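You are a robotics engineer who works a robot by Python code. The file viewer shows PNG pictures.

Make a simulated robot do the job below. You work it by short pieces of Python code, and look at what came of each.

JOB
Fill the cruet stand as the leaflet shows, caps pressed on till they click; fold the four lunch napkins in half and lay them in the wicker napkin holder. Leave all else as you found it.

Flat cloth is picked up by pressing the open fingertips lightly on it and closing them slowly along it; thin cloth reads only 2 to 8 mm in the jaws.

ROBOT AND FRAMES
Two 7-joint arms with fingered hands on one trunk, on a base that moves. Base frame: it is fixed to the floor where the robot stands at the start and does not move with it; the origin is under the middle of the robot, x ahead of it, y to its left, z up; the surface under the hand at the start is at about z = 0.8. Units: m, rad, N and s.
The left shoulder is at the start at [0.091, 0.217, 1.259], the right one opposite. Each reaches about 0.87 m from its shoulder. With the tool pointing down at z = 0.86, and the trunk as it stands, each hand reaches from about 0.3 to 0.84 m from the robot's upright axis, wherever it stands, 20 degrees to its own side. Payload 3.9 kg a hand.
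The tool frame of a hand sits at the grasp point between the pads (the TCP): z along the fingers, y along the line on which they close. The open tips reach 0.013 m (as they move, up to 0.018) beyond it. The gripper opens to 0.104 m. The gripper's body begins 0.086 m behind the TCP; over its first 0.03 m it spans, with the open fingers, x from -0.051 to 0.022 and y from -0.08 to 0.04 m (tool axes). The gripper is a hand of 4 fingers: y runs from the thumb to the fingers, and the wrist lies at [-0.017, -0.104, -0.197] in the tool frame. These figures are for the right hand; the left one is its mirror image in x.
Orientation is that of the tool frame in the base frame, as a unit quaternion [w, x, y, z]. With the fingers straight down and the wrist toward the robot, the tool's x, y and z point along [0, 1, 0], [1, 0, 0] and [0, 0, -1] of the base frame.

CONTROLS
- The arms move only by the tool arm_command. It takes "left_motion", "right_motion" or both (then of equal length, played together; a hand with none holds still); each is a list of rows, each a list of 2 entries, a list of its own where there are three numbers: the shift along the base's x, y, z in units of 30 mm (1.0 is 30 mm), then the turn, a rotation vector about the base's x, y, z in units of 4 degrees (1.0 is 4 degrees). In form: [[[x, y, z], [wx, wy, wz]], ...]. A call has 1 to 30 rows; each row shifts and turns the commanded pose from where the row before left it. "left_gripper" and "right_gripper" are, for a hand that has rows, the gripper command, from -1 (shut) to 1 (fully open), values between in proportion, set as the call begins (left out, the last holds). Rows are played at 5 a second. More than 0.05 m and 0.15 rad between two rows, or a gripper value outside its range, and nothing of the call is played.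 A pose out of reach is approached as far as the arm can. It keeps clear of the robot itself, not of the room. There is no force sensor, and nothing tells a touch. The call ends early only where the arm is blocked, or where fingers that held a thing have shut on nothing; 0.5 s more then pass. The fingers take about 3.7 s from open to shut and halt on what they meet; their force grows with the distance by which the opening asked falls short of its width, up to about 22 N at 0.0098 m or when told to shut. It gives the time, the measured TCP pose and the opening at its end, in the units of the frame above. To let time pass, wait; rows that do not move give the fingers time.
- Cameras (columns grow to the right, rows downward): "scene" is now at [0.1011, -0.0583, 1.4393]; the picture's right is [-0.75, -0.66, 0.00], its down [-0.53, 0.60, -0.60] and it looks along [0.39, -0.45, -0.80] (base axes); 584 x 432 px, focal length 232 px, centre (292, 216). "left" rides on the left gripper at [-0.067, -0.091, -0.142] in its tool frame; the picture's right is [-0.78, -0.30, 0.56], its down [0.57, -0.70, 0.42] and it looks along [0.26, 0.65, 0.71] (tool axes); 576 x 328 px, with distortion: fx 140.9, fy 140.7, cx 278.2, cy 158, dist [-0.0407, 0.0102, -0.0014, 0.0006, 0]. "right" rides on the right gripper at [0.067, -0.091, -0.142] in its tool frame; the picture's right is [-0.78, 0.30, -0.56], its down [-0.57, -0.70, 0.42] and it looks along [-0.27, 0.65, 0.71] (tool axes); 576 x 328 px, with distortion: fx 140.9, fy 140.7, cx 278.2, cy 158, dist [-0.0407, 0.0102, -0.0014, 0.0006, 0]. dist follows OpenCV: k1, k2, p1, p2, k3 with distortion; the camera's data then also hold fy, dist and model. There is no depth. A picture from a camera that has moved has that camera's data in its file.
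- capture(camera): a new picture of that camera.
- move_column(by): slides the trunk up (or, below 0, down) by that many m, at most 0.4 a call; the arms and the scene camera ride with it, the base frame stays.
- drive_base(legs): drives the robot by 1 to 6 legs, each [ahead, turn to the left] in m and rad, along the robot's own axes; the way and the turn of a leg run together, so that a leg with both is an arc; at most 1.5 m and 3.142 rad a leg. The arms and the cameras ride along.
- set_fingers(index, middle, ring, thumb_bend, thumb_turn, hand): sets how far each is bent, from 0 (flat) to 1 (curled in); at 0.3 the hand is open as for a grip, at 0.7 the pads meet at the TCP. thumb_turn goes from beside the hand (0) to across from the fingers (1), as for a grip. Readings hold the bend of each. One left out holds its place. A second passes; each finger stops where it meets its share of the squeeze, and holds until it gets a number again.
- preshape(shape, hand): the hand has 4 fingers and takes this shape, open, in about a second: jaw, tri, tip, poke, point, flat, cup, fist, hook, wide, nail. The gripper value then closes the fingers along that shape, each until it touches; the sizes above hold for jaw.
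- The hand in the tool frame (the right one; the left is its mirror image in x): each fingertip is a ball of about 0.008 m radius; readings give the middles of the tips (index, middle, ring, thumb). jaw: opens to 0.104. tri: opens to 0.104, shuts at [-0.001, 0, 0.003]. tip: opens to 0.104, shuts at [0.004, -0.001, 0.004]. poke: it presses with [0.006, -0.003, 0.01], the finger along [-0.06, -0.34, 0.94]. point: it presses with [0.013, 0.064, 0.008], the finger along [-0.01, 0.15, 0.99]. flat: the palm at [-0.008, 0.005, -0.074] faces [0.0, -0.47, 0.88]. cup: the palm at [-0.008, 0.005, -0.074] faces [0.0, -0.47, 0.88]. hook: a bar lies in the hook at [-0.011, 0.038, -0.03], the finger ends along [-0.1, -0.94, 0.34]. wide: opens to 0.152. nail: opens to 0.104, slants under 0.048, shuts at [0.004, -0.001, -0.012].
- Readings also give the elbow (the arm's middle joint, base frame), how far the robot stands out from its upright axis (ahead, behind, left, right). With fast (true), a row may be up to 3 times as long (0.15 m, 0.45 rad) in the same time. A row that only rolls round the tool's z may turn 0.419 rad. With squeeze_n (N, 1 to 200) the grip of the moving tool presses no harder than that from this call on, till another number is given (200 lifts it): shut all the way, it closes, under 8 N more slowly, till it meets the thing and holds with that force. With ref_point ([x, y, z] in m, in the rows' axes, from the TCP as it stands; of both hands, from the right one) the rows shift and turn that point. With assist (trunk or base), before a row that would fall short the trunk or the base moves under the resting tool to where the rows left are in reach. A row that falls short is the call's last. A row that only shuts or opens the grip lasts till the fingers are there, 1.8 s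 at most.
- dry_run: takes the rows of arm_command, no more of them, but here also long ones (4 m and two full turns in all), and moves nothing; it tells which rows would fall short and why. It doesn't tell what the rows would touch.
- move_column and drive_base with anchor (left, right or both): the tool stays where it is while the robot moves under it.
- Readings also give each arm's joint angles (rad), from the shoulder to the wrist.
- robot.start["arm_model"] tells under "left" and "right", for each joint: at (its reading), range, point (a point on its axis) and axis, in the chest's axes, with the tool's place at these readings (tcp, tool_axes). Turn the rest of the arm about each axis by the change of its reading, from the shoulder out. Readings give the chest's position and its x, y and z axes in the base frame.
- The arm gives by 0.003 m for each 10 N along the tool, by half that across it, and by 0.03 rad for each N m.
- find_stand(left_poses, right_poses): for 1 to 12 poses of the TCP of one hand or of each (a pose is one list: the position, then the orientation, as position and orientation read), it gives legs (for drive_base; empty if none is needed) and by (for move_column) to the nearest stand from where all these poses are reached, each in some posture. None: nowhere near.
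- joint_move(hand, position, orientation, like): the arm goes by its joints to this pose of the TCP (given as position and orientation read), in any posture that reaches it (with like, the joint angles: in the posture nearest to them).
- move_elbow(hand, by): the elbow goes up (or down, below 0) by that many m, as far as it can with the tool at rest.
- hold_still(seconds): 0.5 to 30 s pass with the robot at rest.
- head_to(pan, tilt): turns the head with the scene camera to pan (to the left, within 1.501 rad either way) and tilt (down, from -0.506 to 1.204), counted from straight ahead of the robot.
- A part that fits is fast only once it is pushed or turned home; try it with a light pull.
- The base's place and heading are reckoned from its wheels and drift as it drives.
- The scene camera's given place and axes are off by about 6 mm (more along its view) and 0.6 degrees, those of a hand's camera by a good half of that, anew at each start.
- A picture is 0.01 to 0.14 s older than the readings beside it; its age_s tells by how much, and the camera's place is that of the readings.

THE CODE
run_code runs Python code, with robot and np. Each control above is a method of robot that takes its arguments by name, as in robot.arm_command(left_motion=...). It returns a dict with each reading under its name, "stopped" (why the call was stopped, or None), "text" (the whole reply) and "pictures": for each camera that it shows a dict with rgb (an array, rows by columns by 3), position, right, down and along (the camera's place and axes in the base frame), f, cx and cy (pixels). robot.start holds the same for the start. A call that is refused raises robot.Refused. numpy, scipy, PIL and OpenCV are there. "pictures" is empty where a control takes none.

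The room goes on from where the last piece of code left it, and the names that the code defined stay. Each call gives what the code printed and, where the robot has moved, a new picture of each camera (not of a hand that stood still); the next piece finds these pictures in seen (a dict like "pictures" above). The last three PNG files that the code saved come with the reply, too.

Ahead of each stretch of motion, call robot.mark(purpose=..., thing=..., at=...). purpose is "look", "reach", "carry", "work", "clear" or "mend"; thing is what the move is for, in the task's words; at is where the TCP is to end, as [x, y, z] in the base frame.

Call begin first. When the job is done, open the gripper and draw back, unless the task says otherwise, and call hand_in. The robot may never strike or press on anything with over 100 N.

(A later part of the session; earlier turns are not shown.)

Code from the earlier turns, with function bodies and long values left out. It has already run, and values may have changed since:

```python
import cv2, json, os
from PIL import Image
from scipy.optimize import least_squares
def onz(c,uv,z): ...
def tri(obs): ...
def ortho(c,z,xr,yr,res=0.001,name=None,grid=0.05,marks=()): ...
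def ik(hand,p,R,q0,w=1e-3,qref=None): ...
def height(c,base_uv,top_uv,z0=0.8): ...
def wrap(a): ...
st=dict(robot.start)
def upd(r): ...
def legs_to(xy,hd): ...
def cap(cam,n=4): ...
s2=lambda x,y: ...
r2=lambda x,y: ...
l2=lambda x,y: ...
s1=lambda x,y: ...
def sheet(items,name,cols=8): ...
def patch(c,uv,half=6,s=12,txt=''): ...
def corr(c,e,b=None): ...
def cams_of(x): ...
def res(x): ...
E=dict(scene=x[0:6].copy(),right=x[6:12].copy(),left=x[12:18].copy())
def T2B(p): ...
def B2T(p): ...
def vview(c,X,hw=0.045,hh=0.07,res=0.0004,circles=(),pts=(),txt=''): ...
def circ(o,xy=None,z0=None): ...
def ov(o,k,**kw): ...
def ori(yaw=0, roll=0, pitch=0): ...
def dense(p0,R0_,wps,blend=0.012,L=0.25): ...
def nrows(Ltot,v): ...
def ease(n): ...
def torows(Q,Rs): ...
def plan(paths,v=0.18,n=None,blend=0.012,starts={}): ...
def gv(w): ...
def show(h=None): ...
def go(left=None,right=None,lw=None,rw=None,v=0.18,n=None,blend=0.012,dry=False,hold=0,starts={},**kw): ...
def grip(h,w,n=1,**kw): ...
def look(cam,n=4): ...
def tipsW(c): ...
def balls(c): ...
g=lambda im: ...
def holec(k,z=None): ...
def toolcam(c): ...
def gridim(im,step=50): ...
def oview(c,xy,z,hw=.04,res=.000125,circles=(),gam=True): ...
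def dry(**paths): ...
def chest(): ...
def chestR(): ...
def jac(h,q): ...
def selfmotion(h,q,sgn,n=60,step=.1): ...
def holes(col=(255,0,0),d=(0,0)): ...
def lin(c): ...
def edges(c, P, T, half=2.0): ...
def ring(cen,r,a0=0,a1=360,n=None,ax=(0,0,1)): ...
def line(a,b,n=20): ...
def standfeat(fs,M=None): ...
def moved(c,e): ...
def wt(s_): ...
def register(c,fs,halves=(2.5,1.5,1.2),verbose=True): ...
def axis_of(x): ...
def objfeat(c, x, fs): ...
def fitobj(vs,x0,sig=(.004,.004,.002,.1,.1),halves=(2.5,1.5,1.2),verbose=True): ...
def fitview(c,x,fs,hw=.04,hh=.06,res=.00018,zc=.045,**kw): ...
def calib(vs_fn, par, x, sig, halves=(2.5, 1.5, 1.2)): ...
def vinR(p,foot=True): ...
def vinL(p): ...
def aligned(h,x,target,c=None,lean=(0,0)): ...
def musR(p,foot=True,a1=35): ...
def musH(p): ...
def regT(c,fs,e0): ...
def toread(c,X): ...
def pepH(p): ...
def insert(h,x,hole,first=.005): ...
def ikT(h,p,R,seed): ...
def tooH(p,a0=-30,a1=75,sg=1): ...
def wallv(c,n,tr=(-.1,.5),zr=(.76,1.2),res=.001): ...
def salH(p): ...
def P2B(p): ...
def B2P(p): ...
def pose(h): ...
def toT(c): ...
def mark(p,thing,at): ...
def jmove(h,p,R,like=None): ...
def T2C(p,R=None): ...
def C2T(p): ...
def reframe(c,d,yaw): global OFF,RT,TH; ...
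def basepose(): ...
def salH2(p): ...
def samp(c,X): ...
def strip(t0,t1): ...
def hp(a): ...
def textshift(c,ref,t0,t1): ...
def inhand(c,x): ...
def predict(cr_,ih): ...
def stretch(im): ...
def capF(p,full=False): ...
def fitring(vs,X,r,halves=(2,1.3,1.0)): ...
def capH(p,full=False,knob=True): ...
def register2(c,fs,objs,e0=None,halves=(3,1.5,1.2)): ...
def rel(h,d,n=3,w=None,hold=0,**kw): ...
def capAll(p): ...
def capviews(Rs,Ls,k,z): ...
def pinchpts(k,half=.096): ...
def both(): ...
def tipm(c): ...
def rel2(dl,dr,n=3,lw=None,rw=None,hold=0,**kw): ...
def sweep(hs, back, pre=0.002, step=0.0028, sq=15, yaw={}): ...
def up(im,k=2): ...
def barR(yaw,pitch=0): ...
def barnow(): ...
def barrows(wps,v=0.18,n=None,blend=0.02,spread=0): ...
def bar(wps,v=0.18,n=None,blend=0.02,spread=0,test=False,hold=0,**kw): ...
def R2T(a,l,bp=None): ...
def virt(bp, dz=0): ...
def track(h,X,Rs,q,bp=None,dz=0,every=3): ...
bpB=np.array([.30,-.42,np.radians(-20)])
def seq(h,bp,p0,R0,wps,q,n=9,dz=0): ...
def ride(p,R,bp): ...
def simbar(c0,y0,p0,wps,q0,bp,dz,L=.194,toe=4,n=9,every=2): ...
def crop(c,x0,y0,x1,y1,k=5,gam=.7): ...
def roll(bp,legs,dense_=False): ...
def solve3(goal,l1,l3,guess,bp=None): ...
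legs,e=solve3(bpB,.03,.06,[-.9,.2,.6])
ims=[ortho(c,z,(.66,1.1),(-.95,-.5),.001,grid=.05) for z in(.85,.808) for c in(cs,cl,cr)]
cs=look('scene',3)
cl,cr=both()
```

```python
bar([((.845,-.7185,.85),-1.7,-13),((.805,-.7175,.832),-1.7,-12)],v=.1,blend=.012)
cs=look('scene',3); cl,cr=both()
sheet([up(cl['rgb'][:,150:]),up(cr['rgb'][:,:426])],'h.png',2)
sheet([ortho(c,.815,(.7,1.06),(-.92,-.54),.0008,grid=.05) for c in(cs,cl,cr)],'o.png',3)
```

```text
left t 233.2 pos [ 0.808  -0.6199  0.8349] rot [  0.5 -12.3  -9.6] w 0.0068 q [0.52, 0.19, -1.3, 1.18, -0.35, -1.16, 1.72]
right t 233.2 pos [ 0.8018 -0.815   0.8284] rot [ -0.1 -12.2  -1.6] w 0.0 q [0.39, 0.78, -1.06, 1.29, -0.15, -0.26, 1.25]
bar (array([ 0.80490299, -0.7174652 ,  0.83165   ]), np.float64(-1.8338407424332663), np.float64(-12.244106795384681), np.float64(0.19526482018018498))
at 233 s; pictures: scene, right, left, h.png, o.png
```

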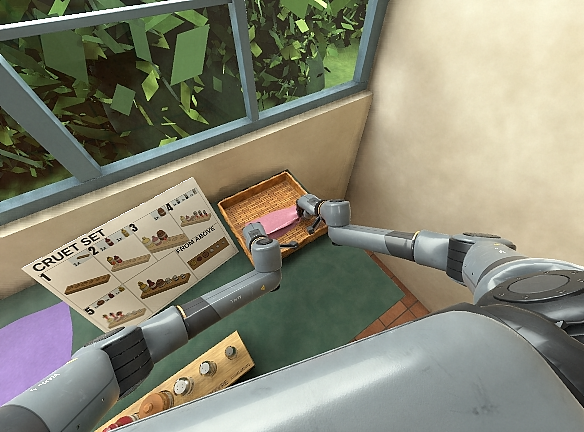

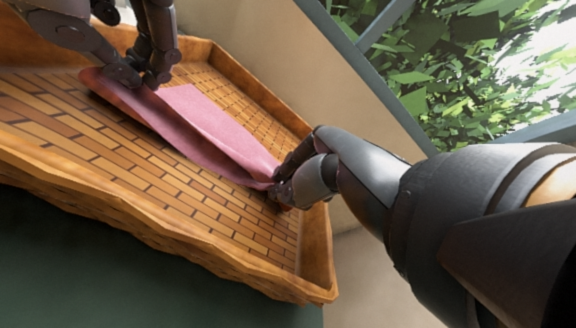

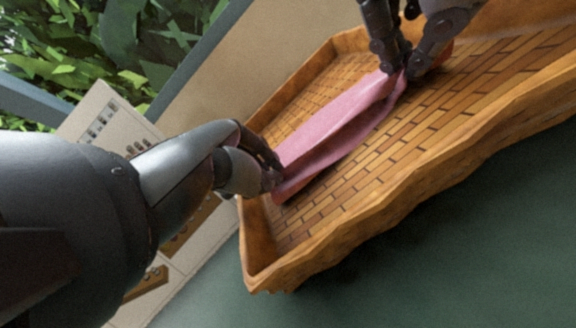

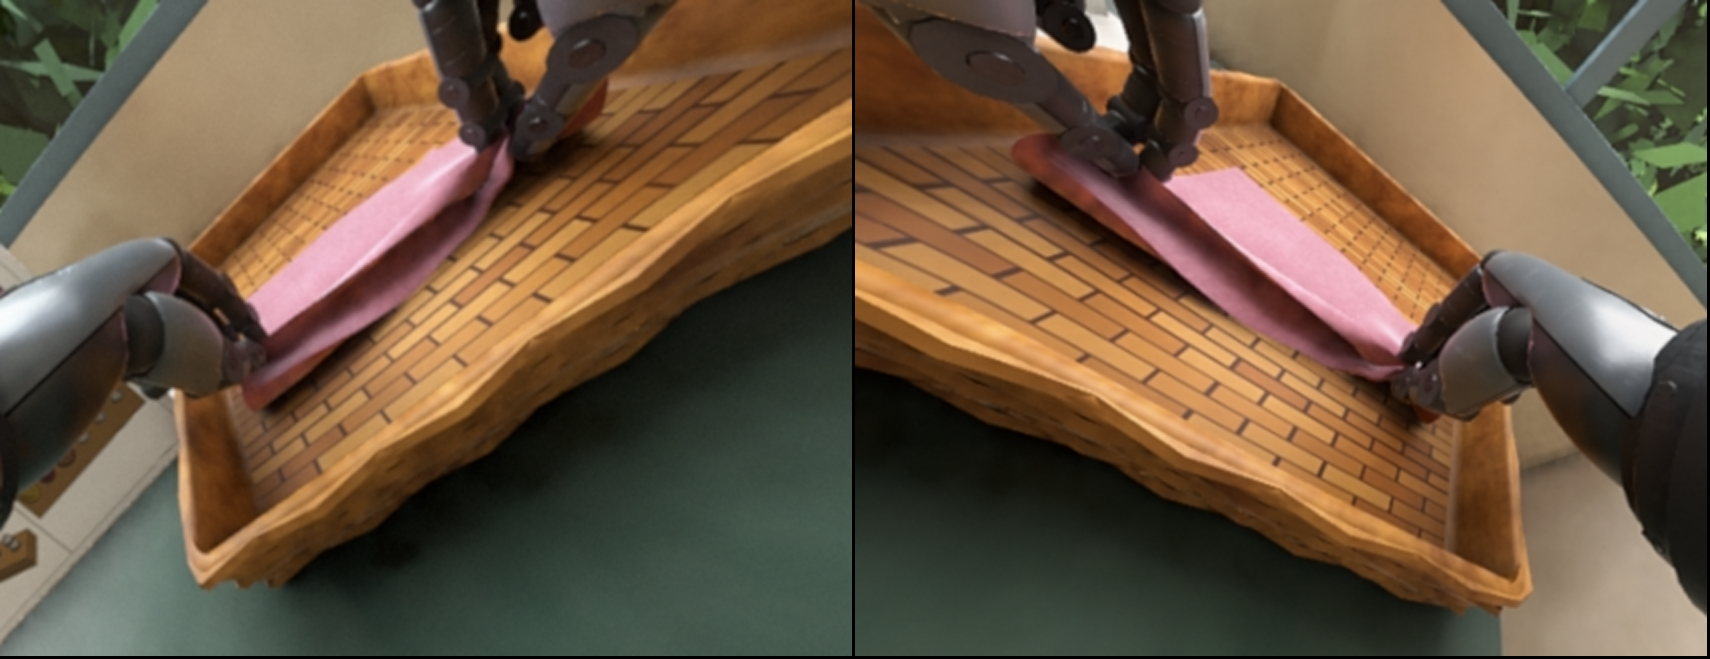

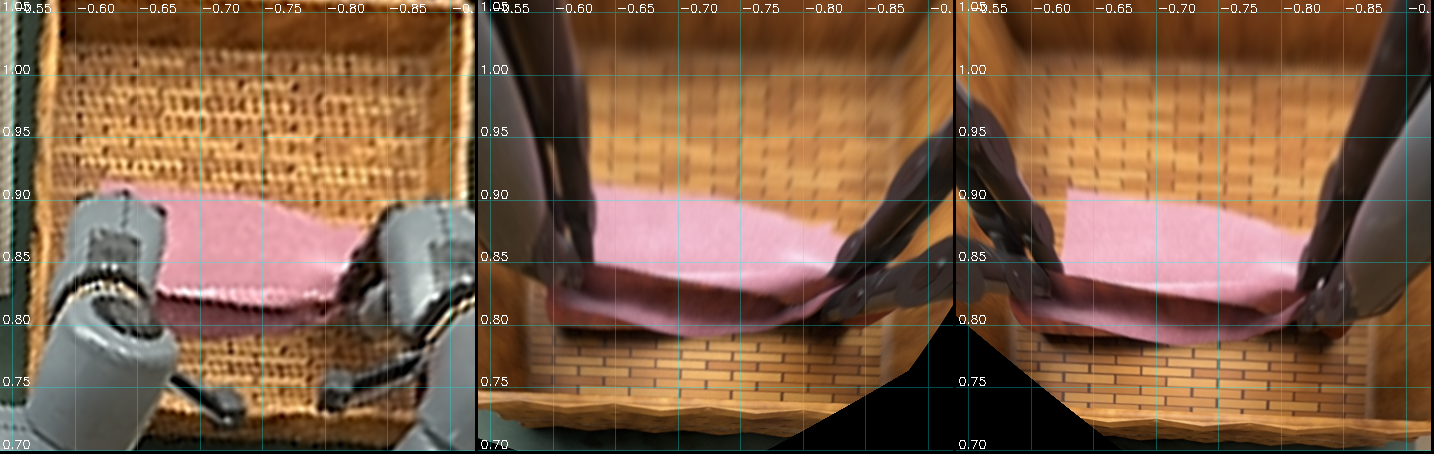

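```python
mark('clear','pink napkin',(.795,-.7175,.90))
grip(['left','right'],.034,6)
cl,cr=both()
sheet([up(cl['rgb'][:,150:]),up(cr['rgb'][:,:426])],'h.png',2)
```

```text
left t 235.4 w 0.0336 [[-0.0094, 0.0253, 0.0035], [0.0115, 0.0254, 0.0037], [0.0297, -0.0071, -0.0536], [0.0, -0.0251, 0.0034]]
right t 235.4 w 0.0344 [[0.0087, 0.0244, 0.0044], [-0.0112, 0.0249, 0.0041], [-0.0306, -0.0068, -0.0536], [0.0006, -0.0256, 0.0025]]
at 235 s; pictures: scene, right, left, h.png
```

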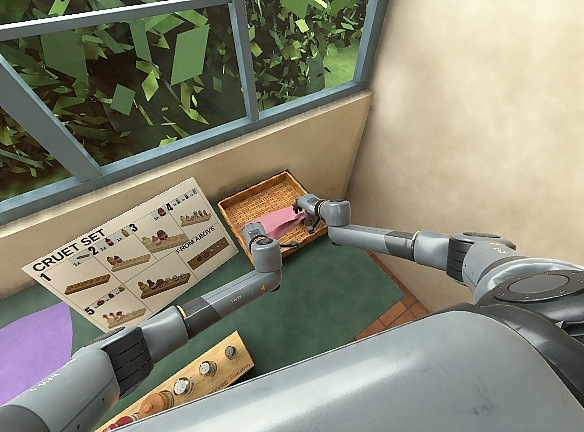

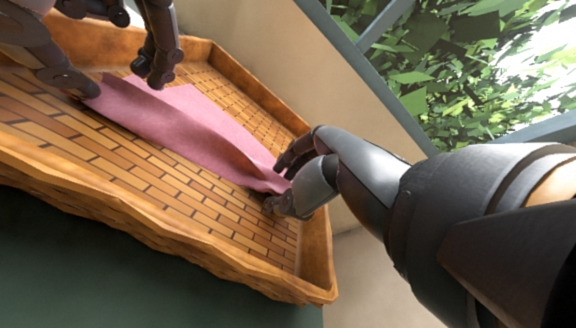

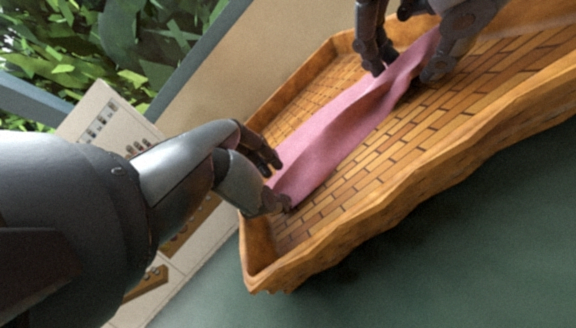

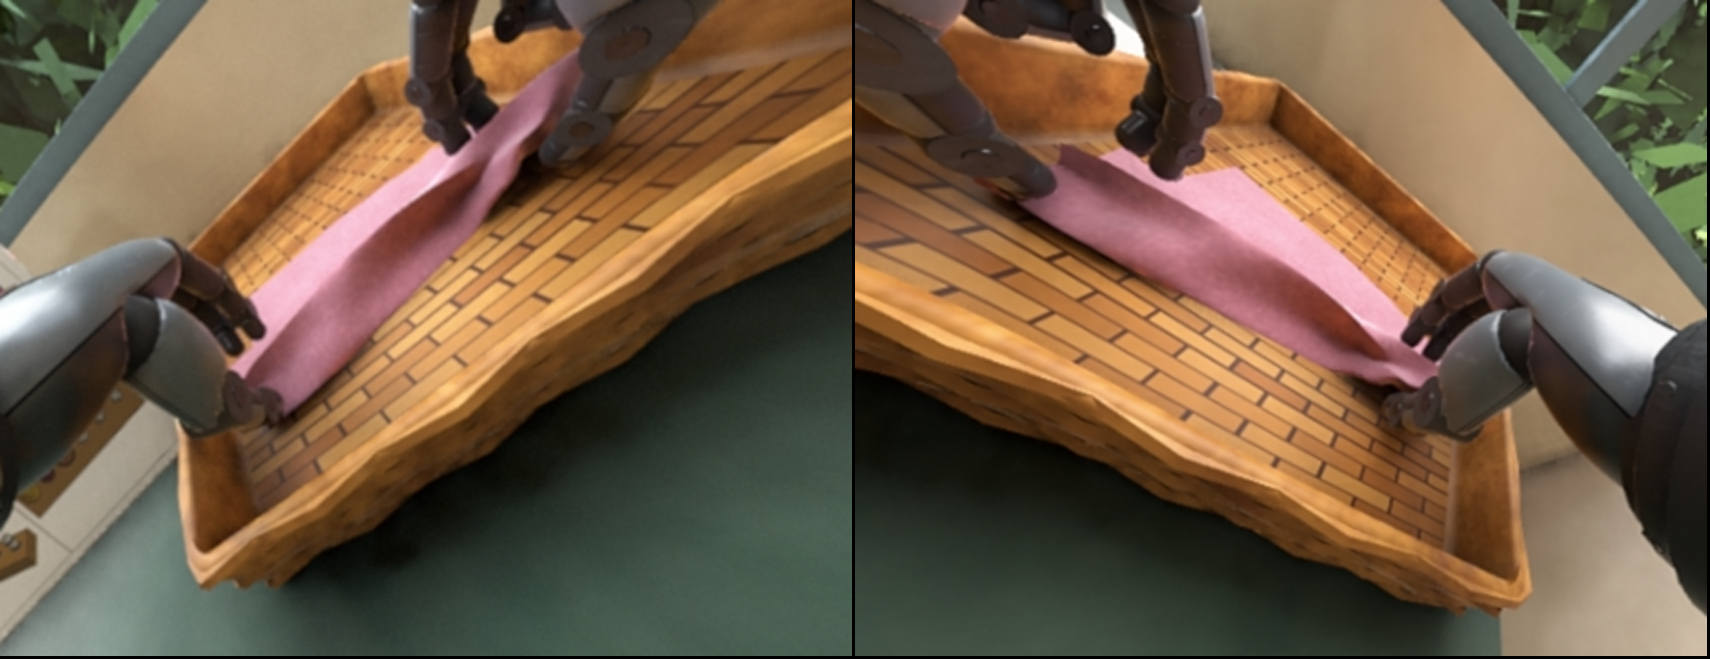

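```python
bar([((.81,-.7175,.895),-1.7,-8)],v=.15)
cs=look('scene',4); cl,cr=both()
sheet([up(cl['rgb'][:,150:]),up(cr['rgb'][:,:426])],'h.png',2)
sheet([ortho(c,.812,(.72,1.0),(-.90,-.55),.0006,grid=.05) for c in(cs,cl,cr)],'o.png',3)
```

```text
left t 236.5 pos [ 0.8126 -0.6192  0.8977] rot [ 0.2 -7.7 -9.7] w 0.0336 q [0.53, 0.26, -1.18, 1.42, -0.21, -1.29, 1.52]
right t 236.5 pos [ 0.8068 -0.8152  0.8918] rot [-0.  -7.6 -1.6] w 0.0344 q [0.64, 1.0, -1.31, 1.54, 0.16, -0.4, 1.24]
bar (array([ 0.80973736, -0.71719349,  0.89475   ]), np.float64(-1.690209136354404), np.float64(-7.639786364168333), np.float64(0.19623498668687986))
at 236 s; pictures: scene, right, left, h.png, o.png
```

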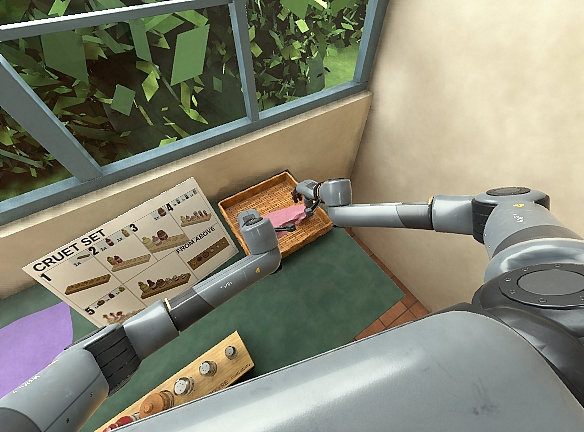

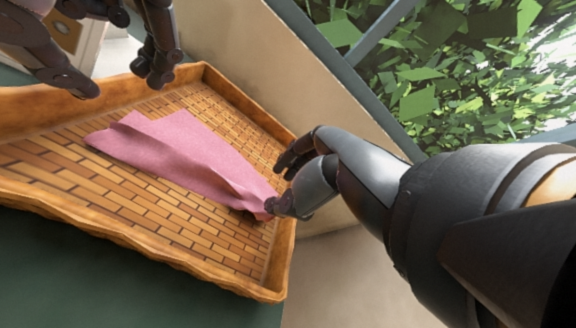

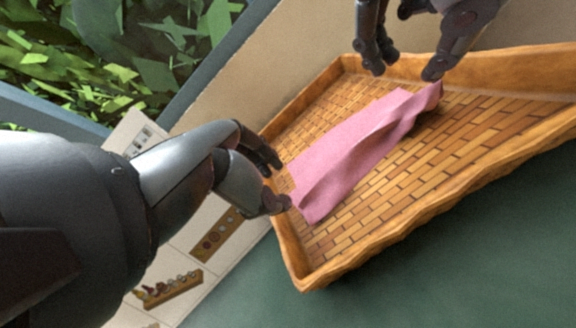

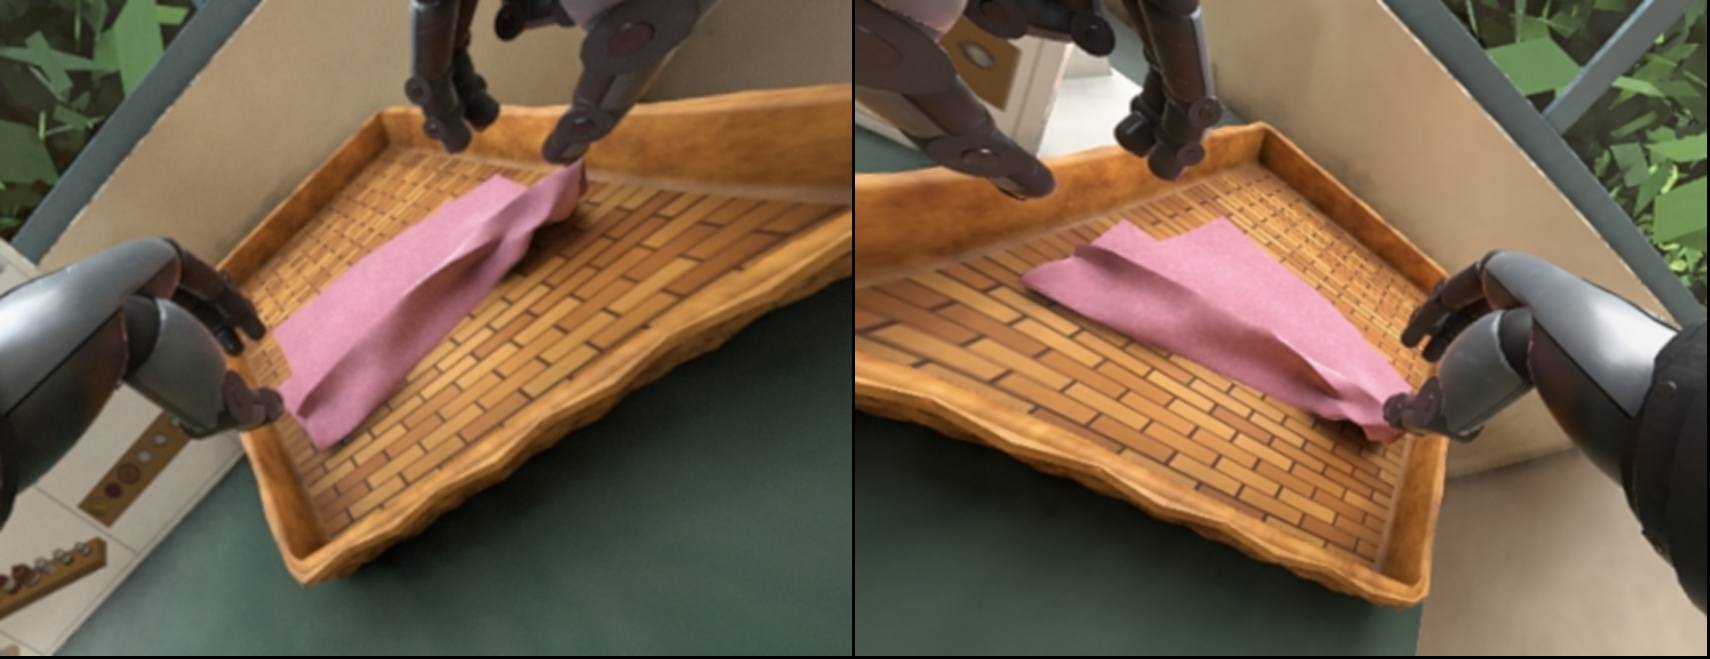

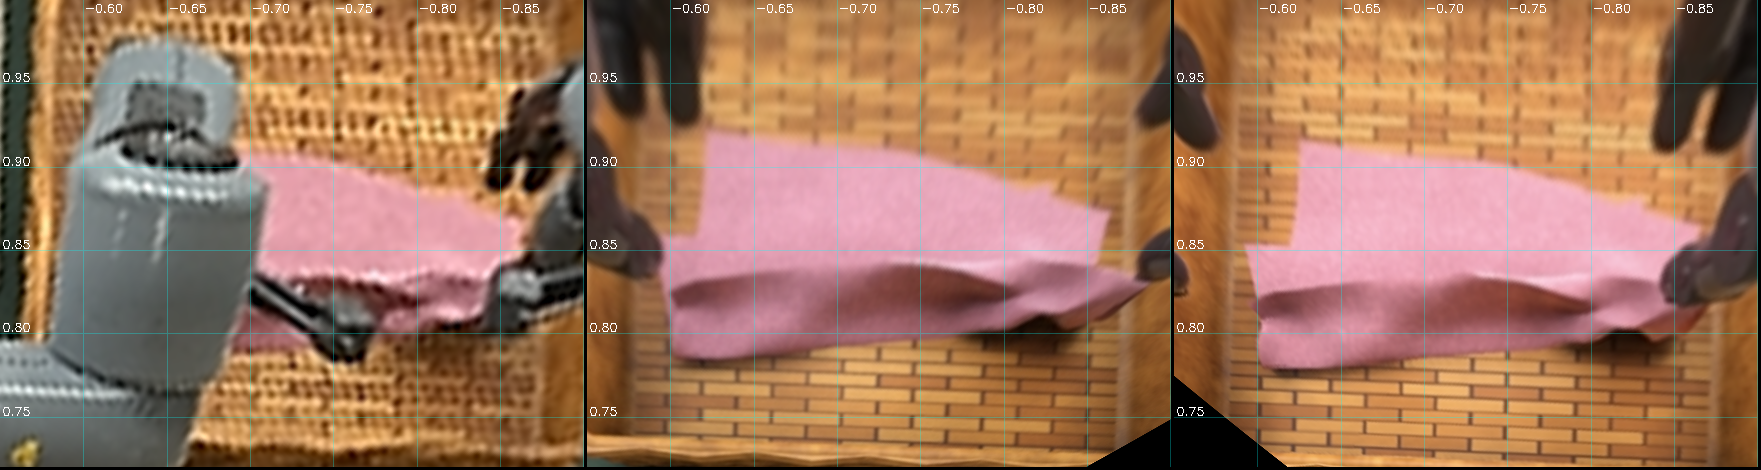

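```python
cl=look('left',10); cr=look('right',8)
Image.fromarray(crop(cl,270,65,460,235,7,1.3)).save('l.png'); Image.fromarray(crop(cr,70,95,300,235,6,1.3)).save('r.png')
```

```text
at 236 s; pictures: l.png, r.png
```

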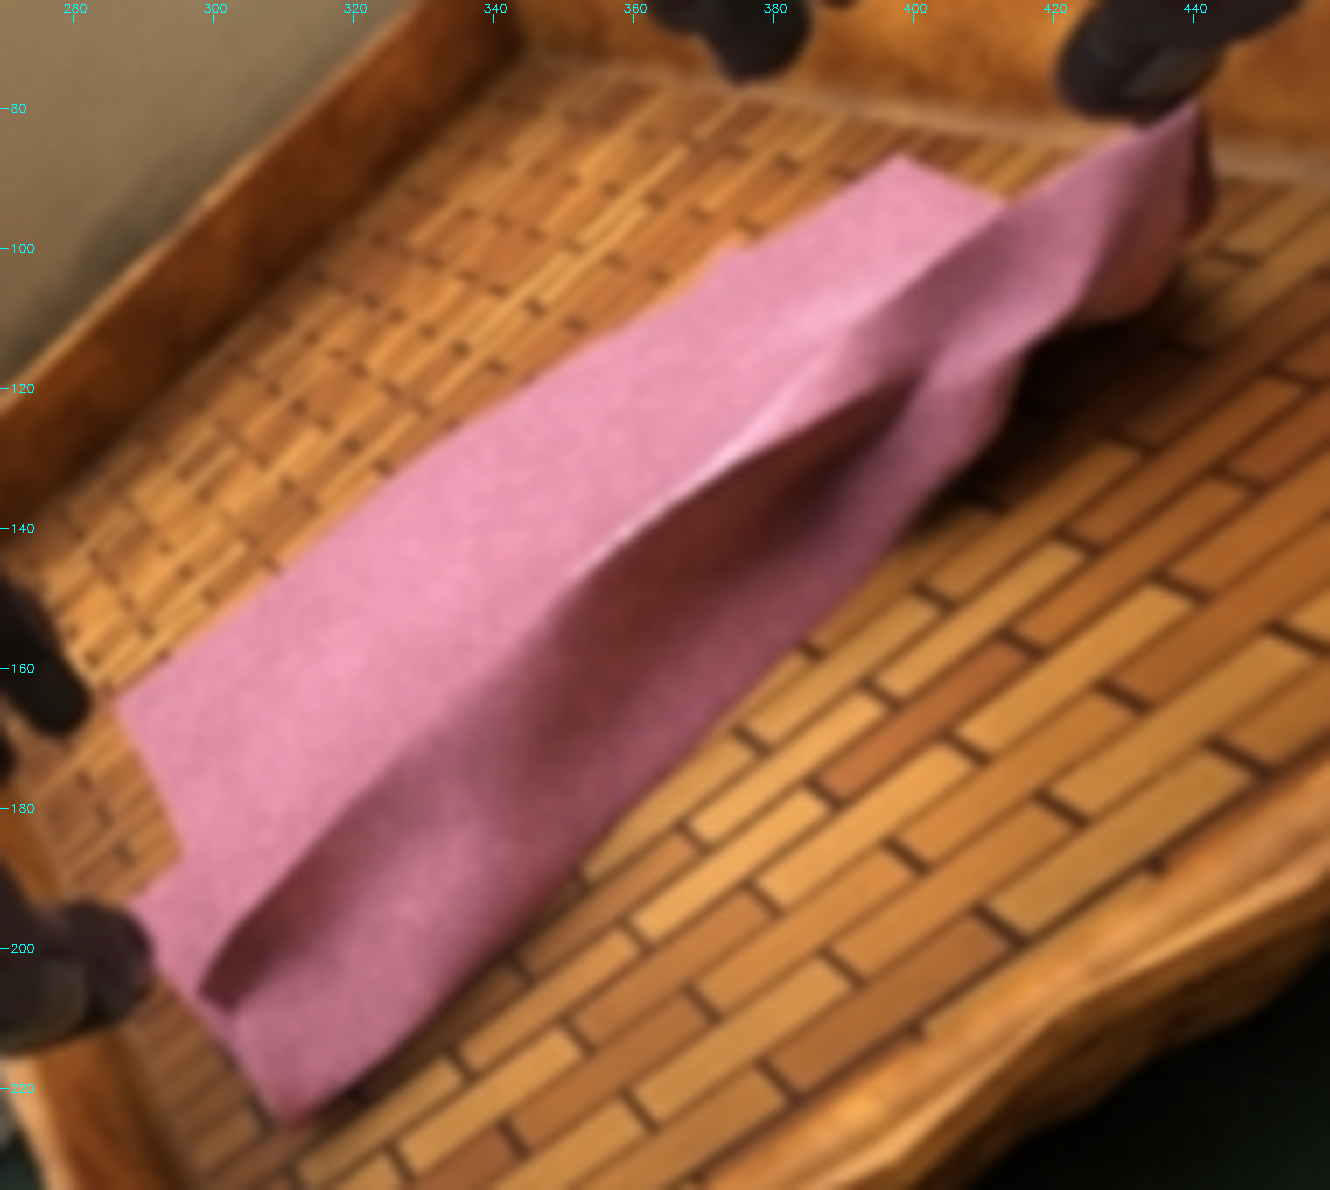

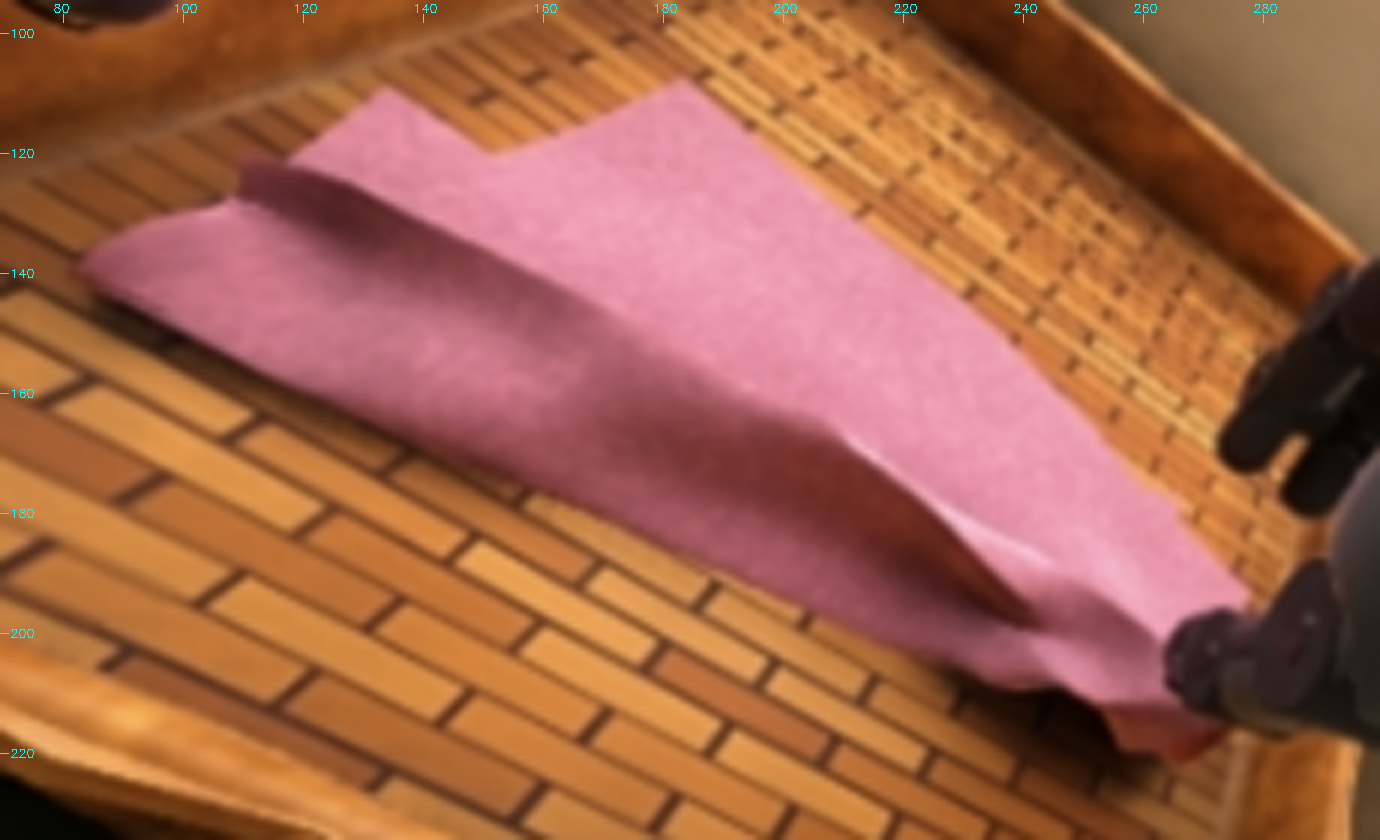

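```python
print(E)
def tips(h):
    p,R=pose(h); return p+np.array(st[h+'_fingertips'])@R.T
ims=[]
for c in(cl,cr):
    for h in('left','right'):
        T_=tips(h); ims.append(vview(c,pose(h)[0],.05,.04,.00025,pts=[T_[0],T_[1],T_[3]],txt=h))
sheet(ims,'v.png',2)
keep0=(cl,cr)
```

```text
{'scene': array([ 0.00266571,  0.00218209,  0.00334854,  0.00082694, -0.00058845,
       -0.00299301]), 'right': array([ 0.00366518, -0.00128838, -0.00480904,  0.0178344 ,  0.00187956,
        0.00220109]), 'left': array([ 0.00154729,  0.00129547,  0.00482904, -0.00703804, -0.00387291,
        0.00622482])}
at 236 s; pictures: v.png
```

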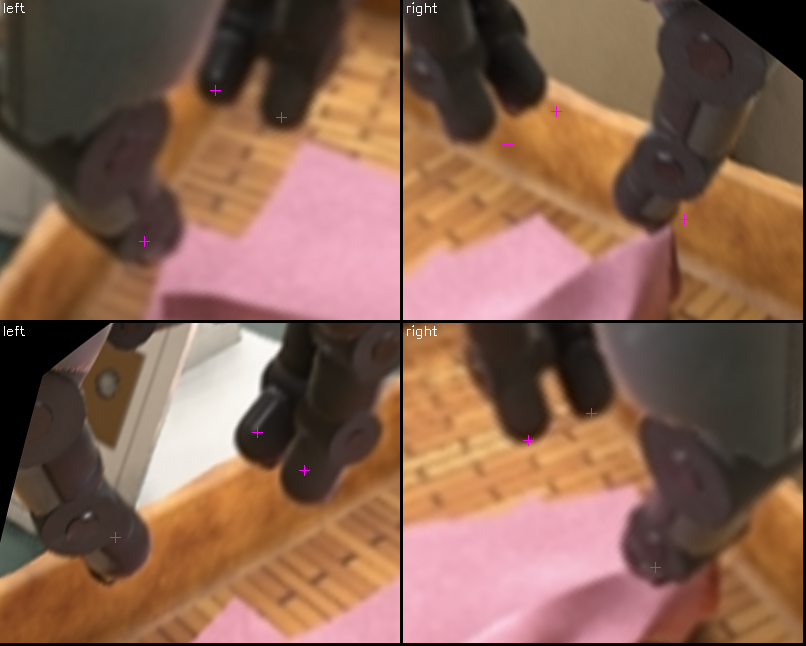

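```python
for nm,a,b in(('topL',(286,165),(183.5,107.5)),('botL',(287.5,194),(134,109)),('foldL',(311,226),(82,140)),('ridgeL',(297.5,206.5),(109.5,121)),('ridgeM',(352,146),(206,165)),('junction',(401,119),(240,198)),('botR',(373,99.5),(266,177)),('topR',(398,86.5),(279,196)),('under',(432,110),(266,222)),('under2',(421,111),(255,218))):
    X,e=tri([(cl,np.array(a,float)),(cr,np.array(b,float))]); print(nm,X,e,onz(cl,np.array(a,float),.81).round(3),onz(cr,np.array(b,float),.81).round(3))
for z in(.82,.83,.84,.85): print(z,onz(cl,np.array([440,79.]),z).round(3),onz(cl,np.array([413,94.]),z).round(3))
sheet([ortho(c,.81,(.76,.94),(-.90,-.72),.0003,grid=.02) for c in(cs,cl,cr)],'o.png',3)
```

```text
topL [ 0.9219 -0.6226  0.8085] [array([0.5, 0.5]), array([ 0.4, -0.7])] [ 0.923 -0.623  0.81 ] [ 0.918 -0.624  0.81 ]
botL [ 0.8491 -0.5978  0.8212] [array([0.8, 0.8]), array([ 0.9, -1.2])] [ 0.86  -0.593  0.81 ] [ 0.855 -0.591  0.81 ]
foldL [ 0.7825 -0.603   0.8125] [array([1.2, 1.4]), array([ 2.1, -1.8])] [ 0.786 -0.602  0.81 ] [ 0.781 -0.602  0.81 ]
ridgeL [ 0.8107 -0.6057  0.8293] [array([1.5, 1.5]), array([ 1.8, -2.2])] [ 0.826 -0.598  0.81 ] [ 0.818 -0.594  0.81 ]
ridgeM [ 0.8212 -0.7258  0.8398] [array([1.9, 1.3]), array([ 1.1, -2. ])] [ 0.846 -0.735  0.81 ] [ 0.837 -0.723  0.81 ]
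junction [ 0.8056 -0.7924  0.8348] [array([2.2, 1.1]), array([ 0.9, -1.9])] [ 0.824 -0.809  0.81 ] [ 0.816 -0.798  0.81 ]
botR [ 0.8928 -0.8319  0.8052] [array([1.1, 0.7]), array([ 0.5, -1. ])] [ 0.892 -0.829  0.81 ] [ 0.886 -0.83   0.81 ]
topR [ 0.8847 -0.8833  0.7889] [array([3.2, 1.3]), array([ 0.8, -2.5])] [ 0.874 -0.865  0.81 ] [ 0.862 -0.871  0.81 ]
under [ 0.8396 -0.8971  0.7326] [array([1.3, 0.5]), array([ 0.4, -1. ])] [ 0.803 -0.836  0.81 ] [ 0.8   -0.857  0.81 ]
under2 [ 0.8115 -0.8402  0.7971] [array([6. , 1.7]), array([ 1.1, -4.3])] [ 0.813 -0.831  0.81 ] [ 0.798 -0.835  0.81 ]
0.82 [ 0.825 -0.878  0.82 ] [ 0.836 -0.847  0.82 ]
0.83 [ 0.819 -0.868  0.83 ] [ 0.829 -0.838  0.83 ]
0.84 [ 0.812 -0.857  0.84 ] [ 0.822 -0.829  0.84 ]
0.85 [ 0.806 -0.847  0.85 ] [ 0.815 -0.82   0.85 ]
at 236 s; pictures: o.png
```

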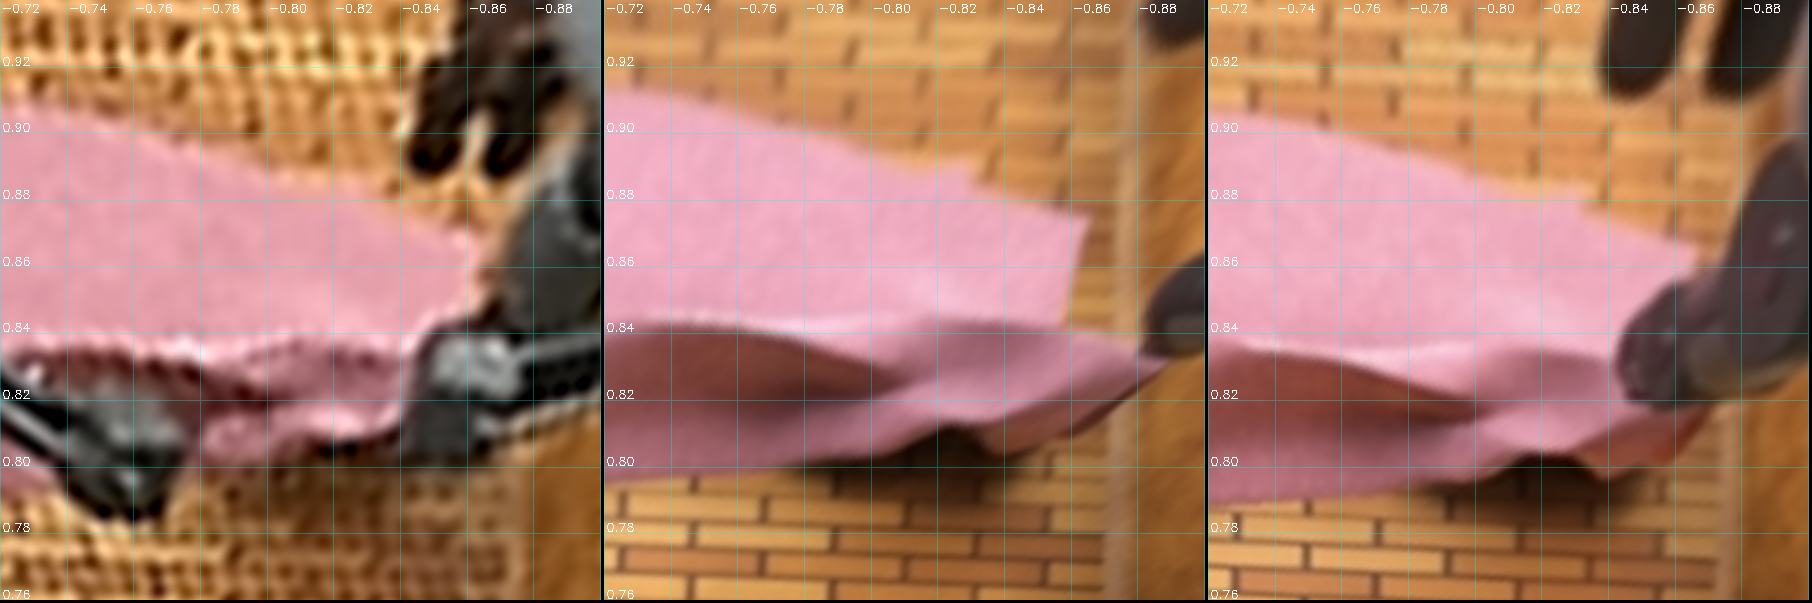

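```python
mark('mend','pink napkin',(.879,-.645,.825))
go(left=[((.879,-.645,.858),ori(-10))],right=[((.842,-.846,.856),ori(-13))],lw=.034,rw=.027,v=.12,hold=1)
cl,cr=both()
def truetips(h):
    p,R=pose(h); f_=R[:,1].copy(); f_[2]=0; return tips(h)[[0,1,3]]+.007*f_/np.linalg.norm(f_)
def pview(c,h,z=.81,hw=.06,res=.0003):
    p=pose(h)[0]; return ortho(c,z,(p[0]-hw,p[0]+hw+.02),(p[1]-hw,p[1]+hw),res,grid=.02,marks=truetips(h))
sheet([pview(cl,'left'),pview(cr,'right'),pview(cl,'right')],'o.png',3)
sheet([up(cl['rgb'][:,150:]),up(cr['rgb'][:,:426])],'h.png',2)
```

```text
left t 238.1 pos [ 0.8792 -0.646   0.8584] rot [-0.  -0.3 -9.8] w 0.0336 q [0.72, 0.1, -1.13, 0.97, 0.04, -1.04, 1.43]
right t 238.1 pos [ 0.8422 -0.8459  0.8568] rot [ -0.   -0.3 -12.7] w 0.0264 q [0.79, 0.83, -1.42, 1.26, 0.48, -0.49, 1.17]
Traceback (most recent call last):
  File "code127", line 8, in <module>
    sheet([pview(cl,'left'),pview(cr,'right'),pview(cl,'right')],'o.png',3)
    ~~~~~^^^^^^^^^^^^^^^^^^^^^^^^^^^^^^^^^^^^^^^^^^^^^^^^^^^^^^^^^^^^^^^^^^
  File "code13", line 26, in sheet
    for i,a in enumerate(items): im[(i//cols)*(h+3):(i//cols)*(h+3)+h,(i%cols)*(w+3):(i%cols)*(w+3)+w]=a
                                 ~~^^^^^^^^^^^^^^^^^^^^^^^^^^^^^^^^^^^^^^^^^^^^^^^^^^^^^^^^^^^^^^^^^^^
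ValueError: could not broadcast input array from shape (467,400,3) into shape (467,401,3)
at 238 s; pictures: scene, right, left
```

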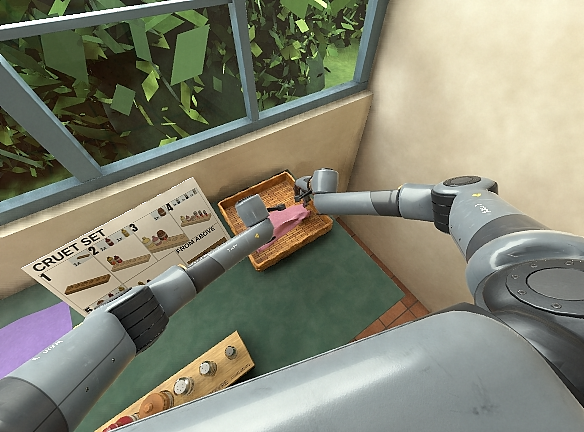

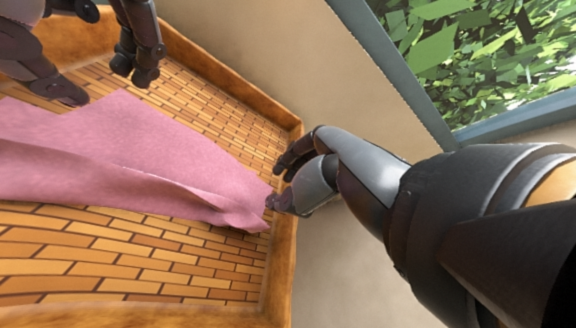

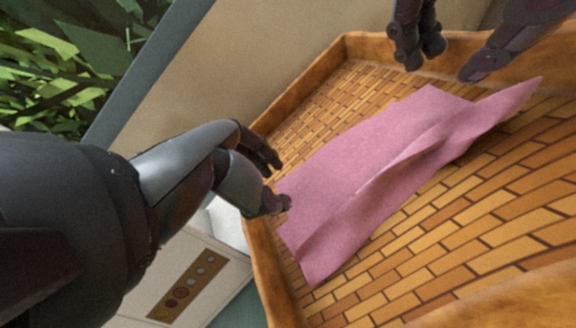

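```python
def sheet(items,name,cols=8):
    h=max(a.shape[0] for a in items); w=max(a.shape[1] for a in items); cols=min(cols,len(items)); rows=-(-len(items)//cols); im=np.zeros((rows*(h+3),cols*(w+3),3),np.uint8)
    for i,a in enumerate(items): im[(i//cols)*(h+3):(i//cols)*(h+3)+a.shape[0],(i%cols)*(w+3):(i%cols)*(w+3)+a.shape[1]]=a
    Image.fromarray(im).save(name)
sheet([pview(cl,'left'),pview(cr,'left'),pview(cl,'right'),pview(cr,'right')],'o.png',4)
def hands(name='h.png'): sheet([up(cl['rgb'][:,150:]),up(cr['rgb'][:,:426])],name,2)
hands()
from scipy.optimize import minimize_scalar
def floorz(c1,c2,nr,tr,zs=np.arange(.795,.825,.001)):
    out=[]
    for z in zs:
        a=ortho(c1,z,nr,tr,.001,grid=0).mean(2).astype(np.float32); b=ortho(c2,z,nr,tr,.001,grid=0).mean(2).astype(np.float32)
        a=a-cv2.GaussianBlur(a,(0,0),6); b=b-cv2.GaussianBlur(b,(0,0),6); m=8
        r_=cv2.matchTemplate(a,b[m:-m,m:-m],cv2.TM_CCOEFF_NORMED); i=np.unravel_index(r_.argmax(),r_.shape); out.append((round(z,3),round(float(r_.max()),3),int(i[0]-m),int(i[1]-m)))
    return out
print(tri([(keep0[0],np.array([440,79.])),(cl,np.array([541,76.]))]))
print(tri([(keep0[0],np.array([398,86.5])),(cl,np.array([429,83.]))]))
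print(tri([(keep0[0],np.array([311,226.])),(cl,np.array([312,287.]))]))
print(tri([(keep0[1],np.array([183.5,107.5])),(cr,np.array([121,88.5]))]))
```

```text
(array([ 0.8024, -0.8409,  0.8554]), [array([-0.2,  0.2]), array([ 0.6, -0.4])])
(array([ 0.8671, -0.8573,  0.8187]), [array([ 0., -0.]), array([-0. ,  0.1])])
(array([ 0.7828, -0.6047,  0.8171]), [array([ 0.6, -0. ]), array([-0.8,  0. ])])
(array([ 0.9213, -0.6233,  0.805 ]), [array([0.3, 1. ]), array([-1. , -1.5])])
at 238 s; pictures: o.png, h.png
```

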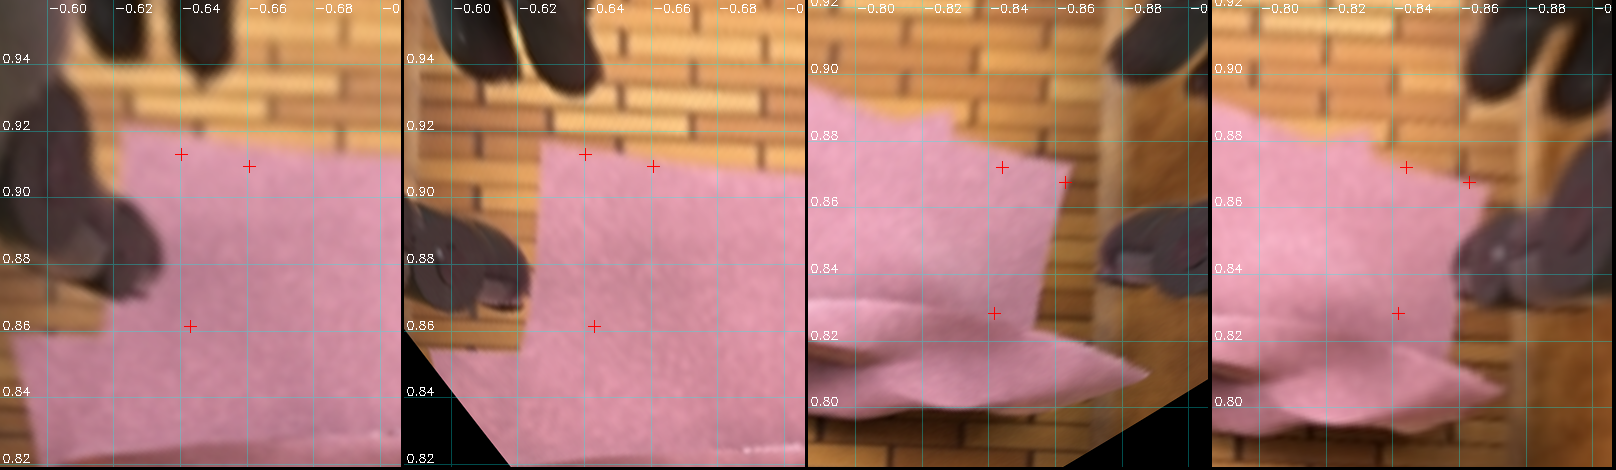

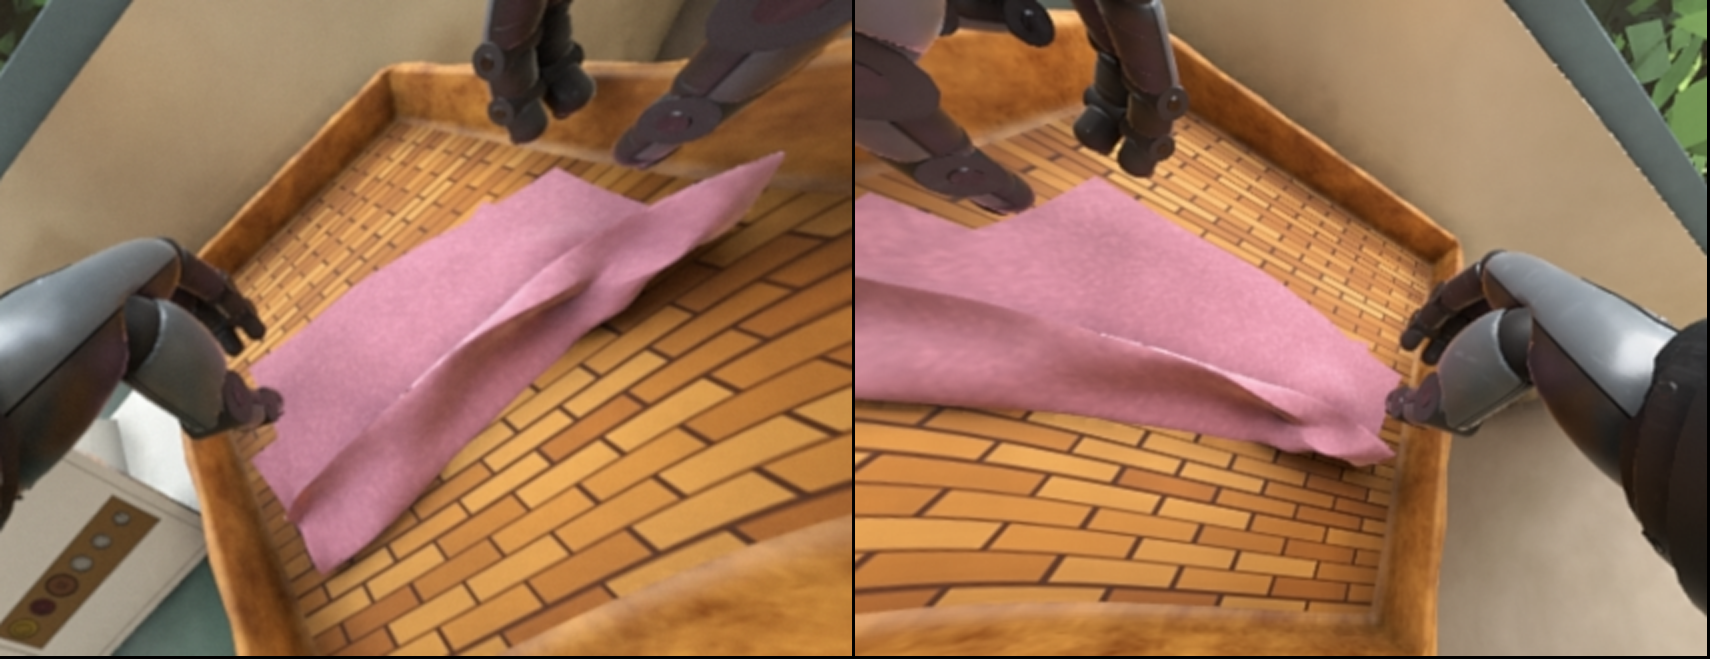

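```python
def touch(zmin,step=.0015,thr=.0005,hs=('left','right'),maxn=10):
    # step down till the hand is held up; returns the free offset between asked and read
    act=set(hs); z0={h:pose(h)[0][2] for h in hs}; asked={h:0. for h in hs}; t0={h:np.array(st[h+'_fingertips']) for h in hs}
    for i in range(maxn):
        if not act: break
        a={h+'_motion':[[[0,0,-step/.03],[0,0,0]]] for h in act}
        upd(robot.arm_command(**a)); s=''
        for h in list(act):
            asked[h]+=step; z=pose(h)[0][2]; held=z-(z0[h]-asked[h]); dt=np.abs(np.array(st[h+'_fingertips'])-t0[h])[[0,1,3]].max(1)
            s+=' %s z %.4f held %.4f tips %s'%(h,z,held,dt.round(4))
            if held>thr or dt.max()>.001 or z0[h]-asked[h]<=zmin[h]: act.discard(h)
        print(st['time'],s)
go(left=[(.877,-.645,.830)],right=[(.837,-.8425,.825)],rw=.030,v=.06,hold=1)
cl,cr=both(); hands(); print(st['left_fingertips'],st['right_fingertips'])
```

```text
left t 239.6 pos [ 0.8775 -0.6448  0.8301] rot [-0.  -0.3 -9.8] w 0.0336 q [0.71, 0.05, -1.16, 0.84, 0.02, -0.96, 1.46]
right t 239.6 pos [ 0.8367 -0.8424  0.8245] rot [ -0.   -0.3 -12.7] w 0.0288 q [0.74, 0.75, -1.4, 1.16, 0.41, -0.44, 1.19]
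[[-0.0094, 0.0253, 0.0035], [0.0115, 0.0254, 0.0037], [0.0297, -0.0071, -0.0536], [0.0, -0.0251, 0.0034]] [[0.0096, 0.0239, 0.004], [-0.0109, 0.0228, 0.0041], [-0.0306, -0.0068, -0.0536], [0.0001, -0.0243, 0.003]]
at 240 s; pictures: scene, right, left, h.png
```

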